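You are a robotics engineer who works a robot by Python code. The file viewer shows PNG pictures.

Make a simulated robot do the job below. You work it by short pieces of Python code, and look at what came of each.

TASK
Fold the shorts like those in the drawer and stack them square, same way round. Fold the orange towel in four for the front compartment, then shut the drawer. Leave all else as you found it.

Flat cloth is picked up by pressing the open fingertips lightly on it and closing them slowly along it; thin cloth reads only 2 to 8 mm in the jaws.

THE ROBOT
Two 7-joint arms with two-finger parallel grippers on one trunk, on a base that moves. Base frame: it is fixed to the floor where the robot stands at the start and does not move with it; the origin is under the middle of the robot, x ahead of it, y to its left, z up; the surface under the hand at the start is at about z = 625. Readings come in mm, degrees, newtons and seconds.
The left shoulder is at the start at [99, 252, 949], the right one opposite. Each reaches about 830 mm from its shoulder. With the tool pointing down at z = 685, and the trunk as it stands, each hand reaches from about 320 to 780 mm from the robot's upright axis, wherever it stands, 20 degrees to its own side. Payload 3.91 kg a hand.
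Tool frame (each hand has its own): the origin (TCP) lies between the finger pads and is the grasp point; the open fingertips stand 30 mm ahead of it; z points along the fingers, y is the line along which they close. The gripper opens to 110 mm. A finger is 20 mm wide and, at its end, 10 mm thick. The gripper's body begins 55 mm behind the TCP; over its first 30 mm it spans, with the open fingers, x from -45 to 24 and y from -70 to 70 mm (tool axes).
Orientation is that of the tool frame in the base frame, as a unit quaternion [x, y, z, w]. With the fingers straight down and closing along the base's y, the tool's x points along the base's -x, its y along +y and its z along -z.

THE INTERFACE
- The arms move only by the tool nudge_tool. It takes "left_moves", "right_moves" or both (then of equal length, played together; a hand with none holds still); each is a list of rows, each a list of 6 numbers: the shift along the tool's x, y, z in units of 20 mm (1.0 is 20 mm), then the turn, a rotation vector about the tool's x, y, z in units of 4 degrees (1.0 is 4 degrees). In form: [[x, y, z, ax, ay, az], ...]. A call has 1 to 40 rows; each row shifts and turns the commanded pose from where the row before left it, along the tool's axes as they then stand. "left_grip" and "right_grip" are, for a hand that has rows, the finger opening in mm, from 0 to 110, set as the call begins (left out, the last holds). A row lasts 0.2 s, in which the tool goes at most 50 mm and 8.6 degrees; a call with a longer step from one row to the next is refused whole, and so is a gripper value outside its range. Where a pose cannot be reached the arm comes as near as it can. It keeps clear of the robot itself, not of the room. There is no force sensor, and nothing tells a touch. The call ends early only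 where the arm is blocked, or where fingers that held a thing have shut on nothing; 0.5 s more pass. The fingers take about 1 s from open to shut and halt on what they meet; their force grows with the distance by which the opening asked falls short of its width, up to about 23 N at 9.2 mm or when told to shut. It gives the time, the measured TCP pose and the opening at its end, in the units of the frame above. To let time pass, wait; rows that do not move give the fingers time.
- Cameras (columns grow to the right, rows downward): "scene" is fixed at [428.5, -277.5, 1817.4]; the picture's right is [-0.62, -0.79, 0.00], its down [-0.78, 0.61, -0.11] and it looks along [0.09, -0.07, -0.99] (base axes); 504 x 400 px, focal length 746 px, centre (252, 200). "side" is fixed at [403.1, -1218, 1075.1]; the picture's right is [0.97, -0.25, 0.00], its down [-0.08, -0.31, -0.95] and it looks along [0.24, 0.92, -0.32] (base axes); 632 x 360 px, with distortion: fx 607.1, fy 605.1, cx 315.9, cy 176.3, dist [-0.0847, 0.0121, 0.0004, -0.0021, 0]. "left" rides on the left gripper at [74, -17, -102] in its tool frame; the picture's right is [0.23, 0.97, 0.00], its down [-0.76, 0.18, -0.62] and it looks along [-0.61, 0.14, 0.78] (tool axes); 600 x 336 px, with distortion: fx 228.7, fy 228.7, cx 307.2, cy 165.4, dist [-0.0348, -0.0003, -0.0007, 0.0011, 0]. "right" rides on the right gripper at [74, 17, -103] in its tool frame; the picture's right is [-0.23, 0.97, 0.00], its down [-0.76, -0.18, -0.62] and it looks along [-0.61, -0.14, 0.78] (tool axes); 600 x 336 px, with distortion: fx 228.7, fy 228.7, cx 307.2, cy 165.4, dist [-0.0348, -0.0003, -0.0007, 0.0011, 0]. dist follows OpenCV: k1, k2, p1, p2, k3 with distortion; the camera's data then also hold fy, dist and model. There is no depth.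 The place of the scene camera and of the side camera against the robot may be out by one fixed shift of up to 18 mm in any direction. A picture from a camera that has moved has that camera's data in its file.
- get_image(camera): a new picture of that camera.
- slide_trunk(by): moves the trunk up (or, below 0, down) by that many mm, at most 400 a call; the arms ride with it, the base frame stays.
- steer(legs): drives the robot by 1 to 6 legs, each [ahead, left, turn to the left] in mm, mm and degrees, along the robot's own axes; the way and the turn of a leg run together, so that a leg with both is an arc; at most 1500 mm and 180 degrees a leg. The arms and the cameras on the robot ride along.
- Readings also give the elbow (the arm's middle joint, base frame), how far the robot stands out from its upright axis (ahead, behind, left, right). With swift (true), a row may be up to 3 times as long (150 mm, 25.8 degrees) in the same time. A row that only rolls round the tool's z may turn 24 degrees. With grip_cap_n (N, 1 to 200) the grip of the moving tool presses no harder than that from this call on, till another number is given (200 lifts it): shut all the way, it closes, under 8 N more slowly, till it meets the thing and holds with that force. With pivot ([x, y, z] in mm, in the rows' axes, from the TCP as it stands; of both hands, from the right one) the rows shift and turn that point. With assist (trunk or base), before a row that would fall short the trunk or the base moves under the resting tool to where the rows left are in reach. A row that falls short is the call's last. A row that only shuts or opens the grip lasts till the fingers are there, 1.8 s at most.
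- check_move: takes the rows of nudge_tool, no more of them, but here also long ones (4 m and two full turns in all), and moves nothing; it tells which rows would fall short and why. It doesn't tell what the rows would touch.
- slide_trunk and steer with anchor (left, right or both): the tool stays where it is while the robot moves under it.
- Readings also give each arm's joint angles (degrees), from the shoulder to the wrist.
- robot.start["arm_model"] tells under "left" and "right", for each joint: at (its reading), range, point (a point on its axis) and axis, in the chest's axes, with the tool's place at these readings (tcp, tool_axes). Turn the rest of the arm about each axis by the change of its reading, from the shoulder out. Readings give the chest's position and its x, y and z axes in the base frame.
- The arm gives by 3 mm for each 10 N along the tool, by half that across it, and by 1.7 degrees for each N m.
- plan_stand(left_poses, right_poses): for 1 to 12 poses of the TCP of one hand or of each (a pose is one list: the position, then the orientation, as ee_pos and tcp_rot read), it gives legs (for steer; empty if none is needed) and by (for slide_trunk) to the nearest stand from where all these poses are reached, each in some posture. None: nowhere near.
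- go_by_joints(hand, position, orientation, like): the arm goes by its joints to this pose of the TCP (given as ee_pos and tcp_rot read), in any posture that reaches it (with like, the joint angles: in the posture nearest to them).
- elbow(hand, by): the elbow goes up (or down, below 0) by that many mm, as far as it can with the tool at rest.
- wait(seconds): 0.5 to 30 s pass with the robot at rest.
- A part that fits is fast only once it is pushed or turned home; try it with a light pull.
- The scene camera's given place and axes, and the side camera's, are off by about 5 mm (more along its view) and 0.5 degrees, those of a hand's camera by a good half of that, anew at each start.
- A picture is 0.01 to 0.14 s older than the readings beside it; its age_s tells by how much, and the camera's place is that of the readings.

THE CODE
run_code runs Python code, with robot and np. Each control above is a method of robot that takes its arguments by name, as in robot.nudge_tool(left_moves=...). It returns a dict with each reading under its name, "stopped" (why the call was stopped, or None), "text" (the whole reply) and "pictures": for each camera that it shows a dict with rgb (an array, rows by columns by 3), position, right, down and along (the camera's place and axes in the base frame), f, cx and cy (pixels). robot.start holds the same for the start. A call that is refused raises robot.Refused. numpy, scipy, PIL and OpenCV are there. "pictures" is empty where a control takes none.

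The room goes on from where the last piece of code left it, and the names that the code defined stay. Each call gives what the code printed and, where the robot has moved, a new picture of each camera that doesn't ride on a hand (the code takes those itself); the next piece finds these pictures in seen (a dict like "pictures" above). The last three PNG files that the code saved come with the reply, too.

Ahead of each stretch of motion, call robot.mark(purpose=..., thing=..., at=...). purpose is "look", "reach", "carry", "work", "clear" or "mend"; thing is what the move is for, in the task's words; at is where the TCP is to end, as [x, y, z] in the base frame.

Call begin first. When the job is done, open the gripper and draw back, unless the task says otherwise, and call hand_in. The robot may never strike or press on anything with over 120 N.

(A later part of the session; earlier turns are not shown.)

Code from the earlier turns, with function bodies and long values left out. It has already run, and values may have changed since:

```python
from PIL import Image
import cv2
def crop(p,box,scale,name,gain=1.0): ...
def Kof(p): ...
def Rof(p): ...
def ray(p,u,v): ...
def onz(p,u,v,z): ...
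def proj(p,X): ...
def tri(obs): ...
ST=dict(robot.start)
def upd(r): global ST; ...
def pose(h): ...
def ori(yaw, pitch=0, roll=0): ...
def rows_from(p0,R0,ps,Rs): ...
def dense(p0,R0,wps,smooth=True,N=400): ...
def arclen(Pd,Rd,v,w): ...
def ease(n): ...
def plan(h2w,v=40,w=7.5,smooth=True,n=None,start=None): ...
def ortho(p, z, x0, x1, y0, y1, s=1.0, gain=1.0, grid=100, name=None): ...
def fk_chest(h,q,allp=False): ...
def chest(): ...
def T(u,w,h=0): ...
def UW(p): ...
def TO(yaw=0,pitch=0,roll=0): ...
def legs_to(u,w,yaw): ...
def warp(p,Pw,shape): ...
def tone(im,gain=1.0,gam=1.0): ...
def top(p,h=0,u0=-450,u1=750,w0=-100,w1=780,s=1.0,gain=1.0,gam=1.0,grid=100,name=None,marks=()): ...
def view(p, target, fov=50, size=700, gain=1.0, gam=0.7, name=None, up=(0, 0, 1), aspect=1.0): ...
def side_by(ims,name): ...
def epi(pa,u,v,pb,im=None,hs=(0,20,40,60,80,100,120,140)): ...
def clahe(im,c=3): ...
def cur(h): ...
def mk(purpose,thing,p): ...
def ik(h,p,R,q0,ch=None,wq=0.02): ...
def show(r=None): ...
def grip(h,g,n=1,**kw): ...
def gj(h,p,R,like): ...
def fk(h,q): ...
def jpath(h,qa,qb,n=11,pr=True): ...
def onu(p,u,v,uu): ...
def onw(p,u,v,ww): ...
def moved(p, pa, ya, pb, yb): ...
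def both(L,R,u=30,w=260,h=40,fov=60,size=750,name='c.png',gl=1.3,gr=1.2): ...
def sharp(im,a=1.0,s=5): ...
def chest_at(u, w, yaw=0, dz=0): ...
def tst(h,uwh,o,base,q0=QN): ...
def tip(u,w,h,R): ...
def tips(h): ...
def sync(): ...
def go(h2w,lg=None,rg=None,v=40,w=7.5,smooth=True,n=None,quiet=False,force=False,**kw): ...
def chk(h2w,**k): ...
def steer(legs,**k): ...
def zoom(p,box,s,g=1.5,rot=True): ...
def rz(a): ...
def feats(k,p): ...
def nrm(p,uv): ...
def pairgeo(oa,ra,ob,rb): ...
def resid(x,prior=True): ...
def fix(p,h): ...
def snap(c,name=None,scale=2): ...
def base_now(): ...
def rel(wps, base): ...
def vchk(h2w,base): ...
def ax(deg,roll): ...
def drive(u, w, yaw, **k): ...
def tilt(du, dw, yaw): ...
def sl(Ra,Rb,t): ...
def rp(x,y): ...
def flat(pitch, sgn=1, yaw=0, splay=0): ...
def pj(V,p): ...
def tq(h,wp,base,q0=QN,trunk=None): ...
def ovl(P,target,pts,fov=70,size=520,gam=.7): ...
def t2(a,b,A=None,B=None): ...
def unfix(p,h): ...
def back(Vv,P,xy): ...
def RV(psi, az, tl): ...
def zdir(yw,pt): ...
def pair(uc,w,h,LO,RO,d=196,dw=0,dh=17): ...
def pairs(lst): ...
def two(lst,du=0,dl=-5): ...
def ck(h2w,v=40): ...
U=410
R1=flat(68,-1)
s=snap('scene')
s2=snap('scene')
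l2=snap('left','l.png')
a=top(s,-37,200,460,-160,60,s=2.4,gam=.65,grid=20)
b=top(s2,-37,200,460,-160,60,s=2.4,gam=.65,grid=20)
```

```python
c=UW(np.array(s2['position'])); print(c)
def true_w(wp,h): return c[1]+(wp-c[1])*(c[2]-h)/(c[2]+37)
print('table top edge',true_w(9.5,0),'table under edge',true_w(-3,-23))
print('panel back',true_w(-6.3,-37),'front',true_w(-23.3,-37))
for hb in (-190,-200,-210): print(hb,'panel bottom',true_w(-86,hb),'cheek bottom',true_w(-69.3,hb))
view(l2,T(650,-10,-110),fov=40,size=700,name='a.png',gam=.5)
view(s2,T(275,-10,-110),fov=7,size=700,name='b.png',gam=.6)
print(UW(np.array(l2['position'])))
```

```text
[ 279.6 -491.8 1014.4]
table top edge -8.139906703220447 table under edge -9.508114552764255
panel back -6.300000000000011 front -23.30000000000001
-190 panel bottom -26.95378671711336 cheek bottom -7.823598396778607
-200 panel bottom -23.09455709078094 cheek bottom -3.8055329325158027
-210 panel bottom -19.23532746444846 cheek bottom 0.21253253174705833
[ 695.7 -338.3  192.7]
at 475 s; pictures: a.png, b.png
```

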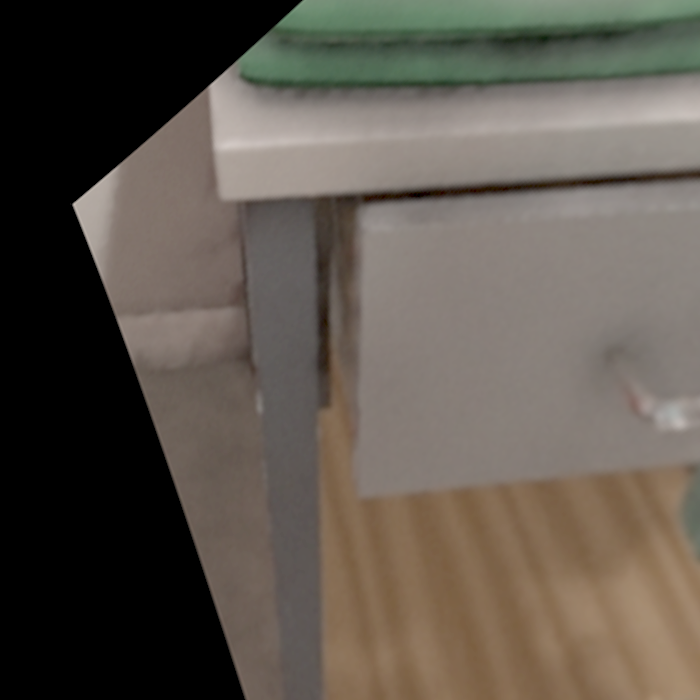

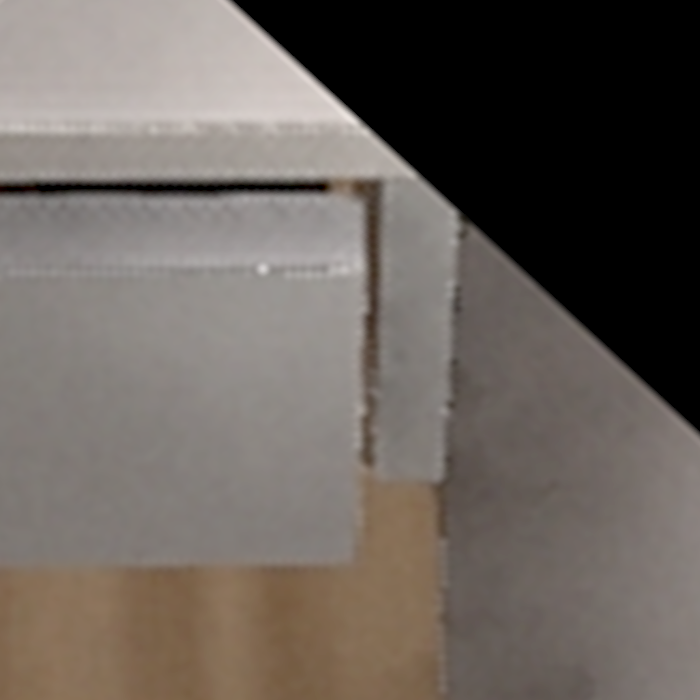

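```python
C=[]
def walk(n,o,d=0):
    if isinstance(o,dict):
        if 'rgb' in o and 'position' in o and 'along' in o: C.append((n,o)); return
        if d<2:
            for k,v in list(o.items()): walk(f'{n}[{k}]',v,d+1)
    elif isinstance(o,(list,tuple)) and d<2 and len(o)<60:
        for k,v in enumerate(o): walk(f'{n}[{k}]',v,d+1)
for n,o in list(globals().items()):
    if n not in('C',) and not n.startswith('__'): walk(n,o)
seen_=set(); good=[]
for n,o in C:
    if id(o['rgb']) in seen_: continue
    seen_.add(id(o['rgb']))
    pos=UW(np.array(o['position'],float))
    if pos[1]>-60 or pos[2]>900: continue
    try:
        x,y=np.ravel(pj(o,T(262,0,-120)))[:2]
    except Exception as e: print(n,e); continue
    H,W=o['rgb'].shape[:2]
    front=np.dot(T(262,0,-120)-np.array(o['position']),o['along'])>0
    if front and 0<x<W and 0<y<H: good.append((n,o)); print(n,np.round(pos),round(x),round(y))
```

```text
R_ [ 305. -435.   -3.] 110 159
ST[pictures][right] [ 167. -361.  194.] 122 143
ST[pictures][left] [ 230. -725.  124.] 372 178
RI[R1] [ 192. -324.  465.] 344 18
VRa [-154. -188.   97.] 83 287
VLa [ 223. -187.   95.] 151 448
l [ 695. -338.  192.] 375 223
l2 [ 696. -338.  193.] 375 223
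at 475 s; pictures: none, as the robot has not moved
```

```python
G=dict(good); ims=[]
for n in ['ST[pictures][right]','ST[pictures][left]','RI[R1]','VRa']:
    o=G[n]; v=view(o,T(262,0,-120),fov=45 if 'left' not in n else 30,size=520,gam=.55); im=v['rgb'].copy()
    for (w,h0,h1,col) in [(-4,-23,-200,(255,0,0)),(43,-23,-316,(0,255,0))]:
        for h in (h0,h1):
            x,y=np.ravel(pj(v,T(255,w,h)))[:2]; cv2.circle(im,(int(x),int(y)),3,col,1,cv2.LINE_AA)
    ims.append(im)
Image.fromarray(np.vstack([np.hstack(ims[:2]),np.hstack(ims[2:])])).save('a.png')
```

```text
at 475 s; pictures: a.png
```

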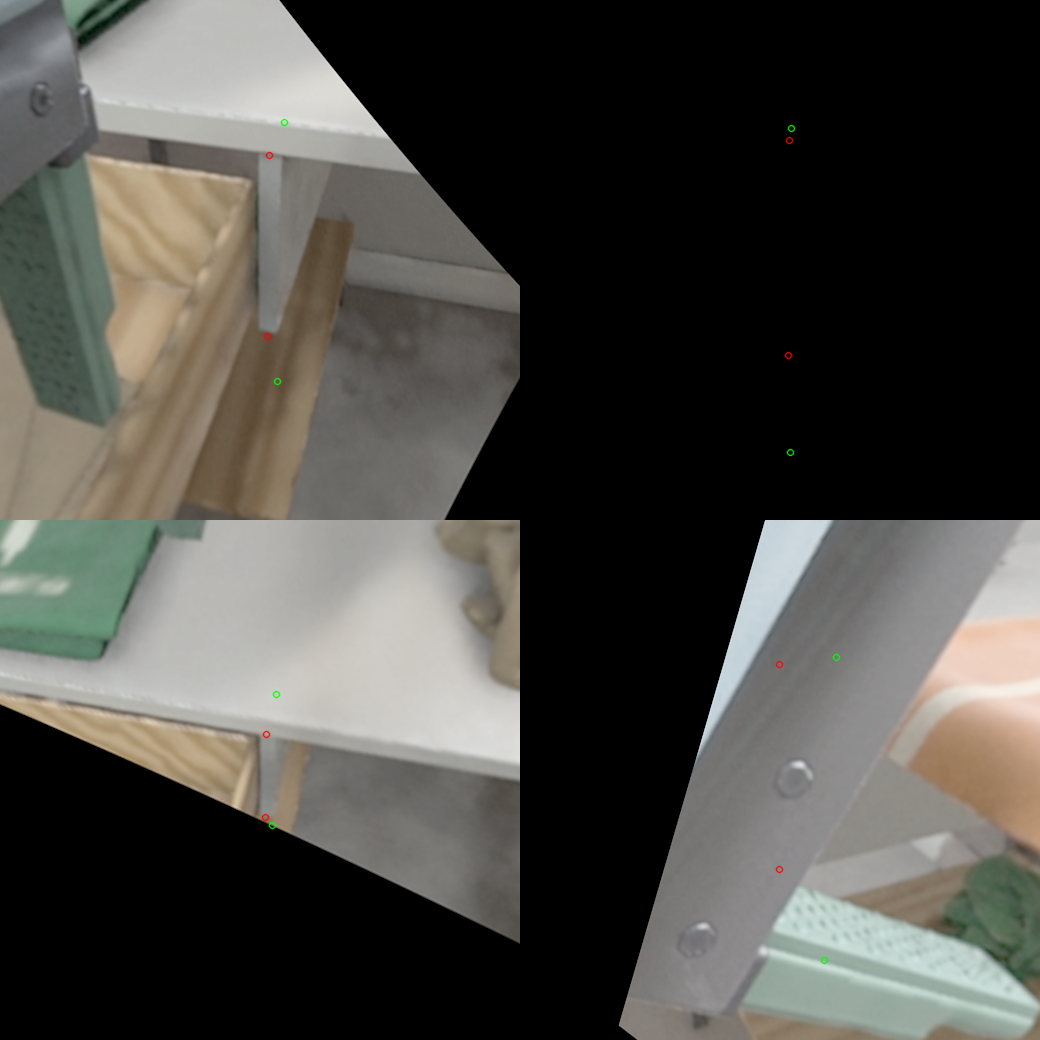

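```python
p1=tip(400,-105,-45,flat(62,-1)); p2=tip(345,-260,50,flat(32,-1))
mk('clear','drawer',p2[0])
go({'right':[p1]},v=40,quiet=True)
go({'right':[p2]},rg=70,v=40)
s3=snap('scene'); r3=snap('right','r.png'); sd=snap('side')
a=top(s2,-37,200,460,-160,60,s=2.4,gam=.65,grid=20)
b=top(s3,-37,200,460,-160,60,s=2.4,gam=.65,grid=20)
Image.fromarray(np.hstack([a,b])).save('a.png'); l3=snap('left','l.png')
```

```text
left uwh [ 621.7 -302.4   94.4] z [-0.0, 0.18, -0.98] y [-0.01, 0.98, 0.18] grip 70.2 q [133.0, 40.0, -122.0, 135.0, 74.0, -67.0, 6.0] elb [ 902.5 -355.5  407.9]
right uwh [ 344.3 -269.9   73.6] z [0.01, 0.52, -0.85] y [-0.0, -0.85, -0.52] grip 70.2 q [116.0, 32.0, -113.0, 135.0, 43.0, -84.0, 21.0] elb [  52.4 -319.3  329. ]
t 477.9 base [ 458.8 -683.3] 0.3 trunk [-408.0, 106.0] stopped None
off cmd {'right': [-0.7, 6.0, -1.8]}
at 478 s; pictures: scene, side, r.png, a.png, l.png
```

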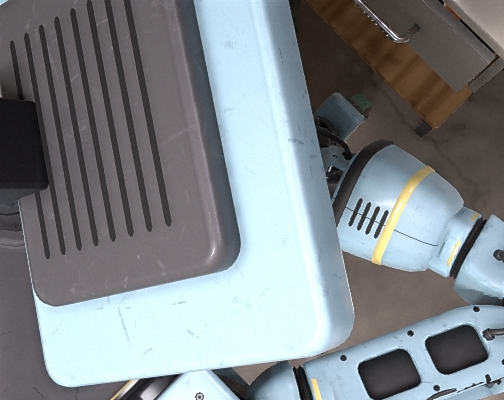

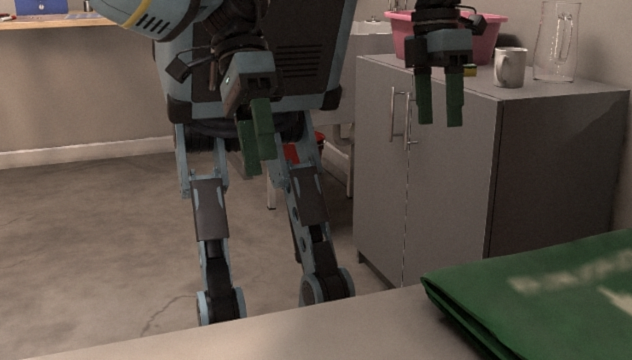

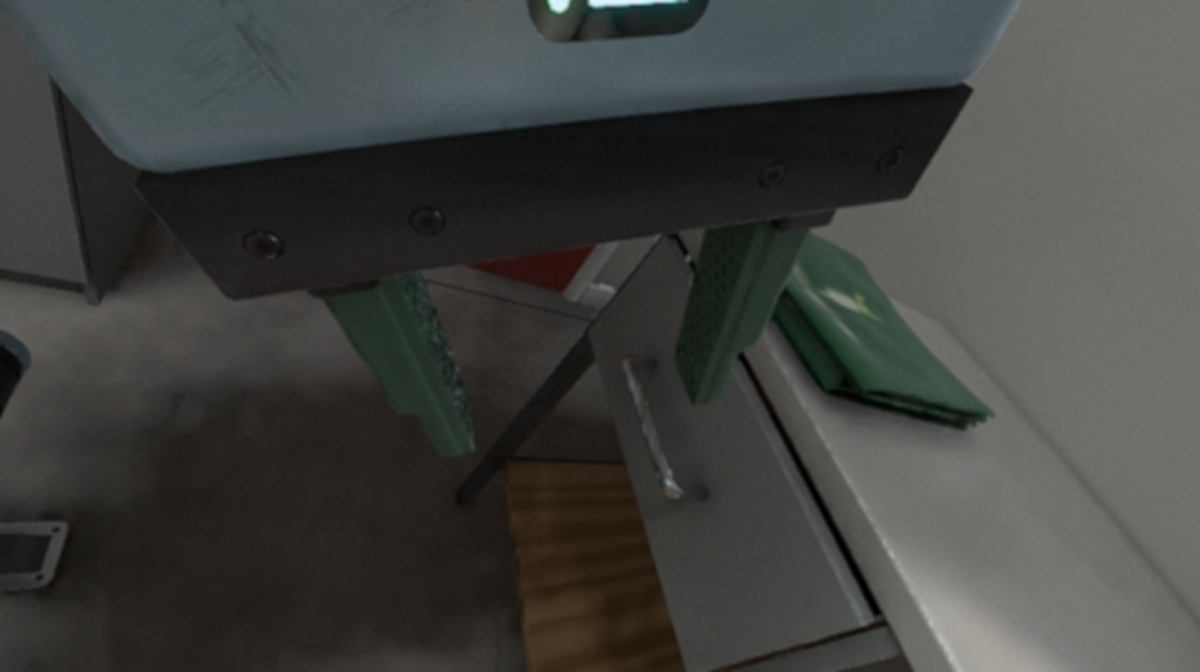

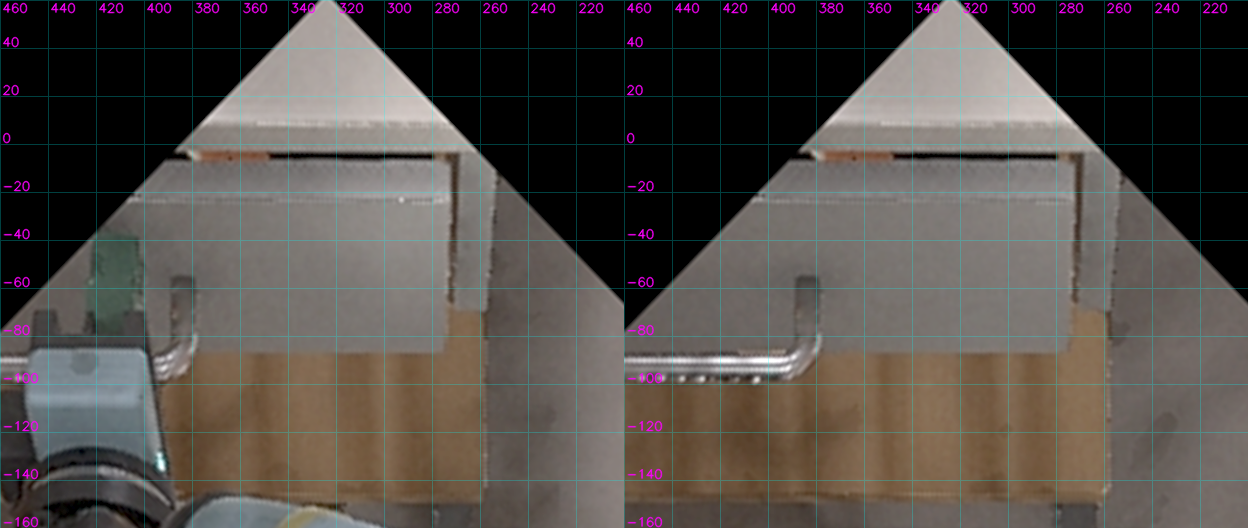

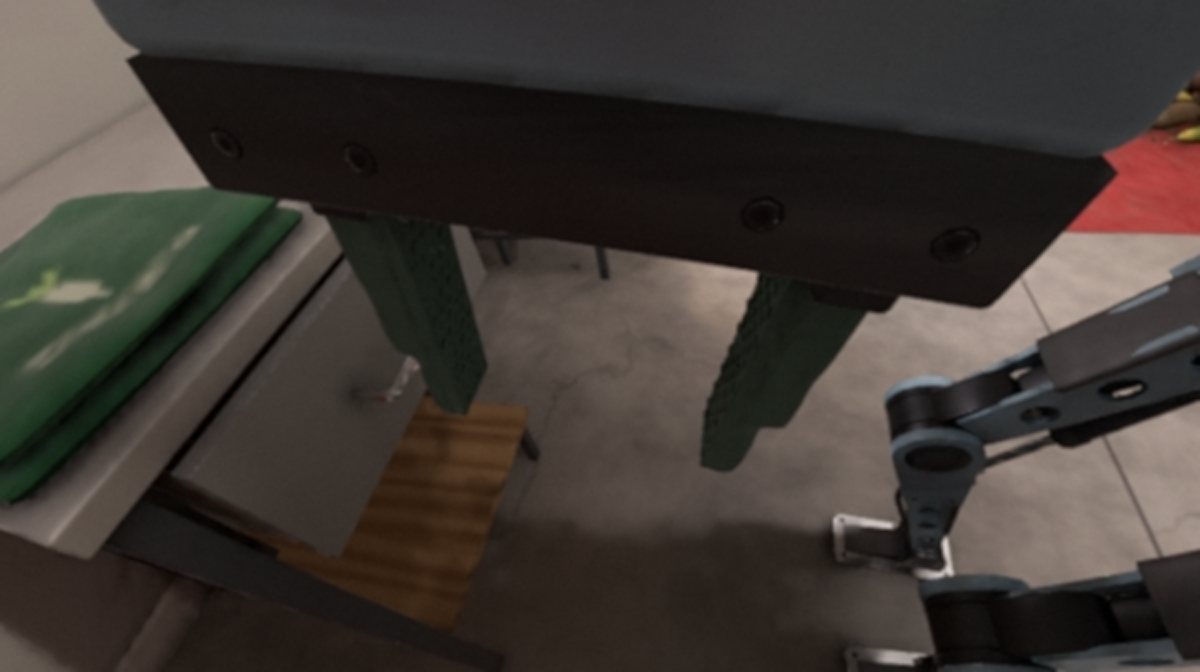

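Request:
hand_in()

```text
Handed in.
```

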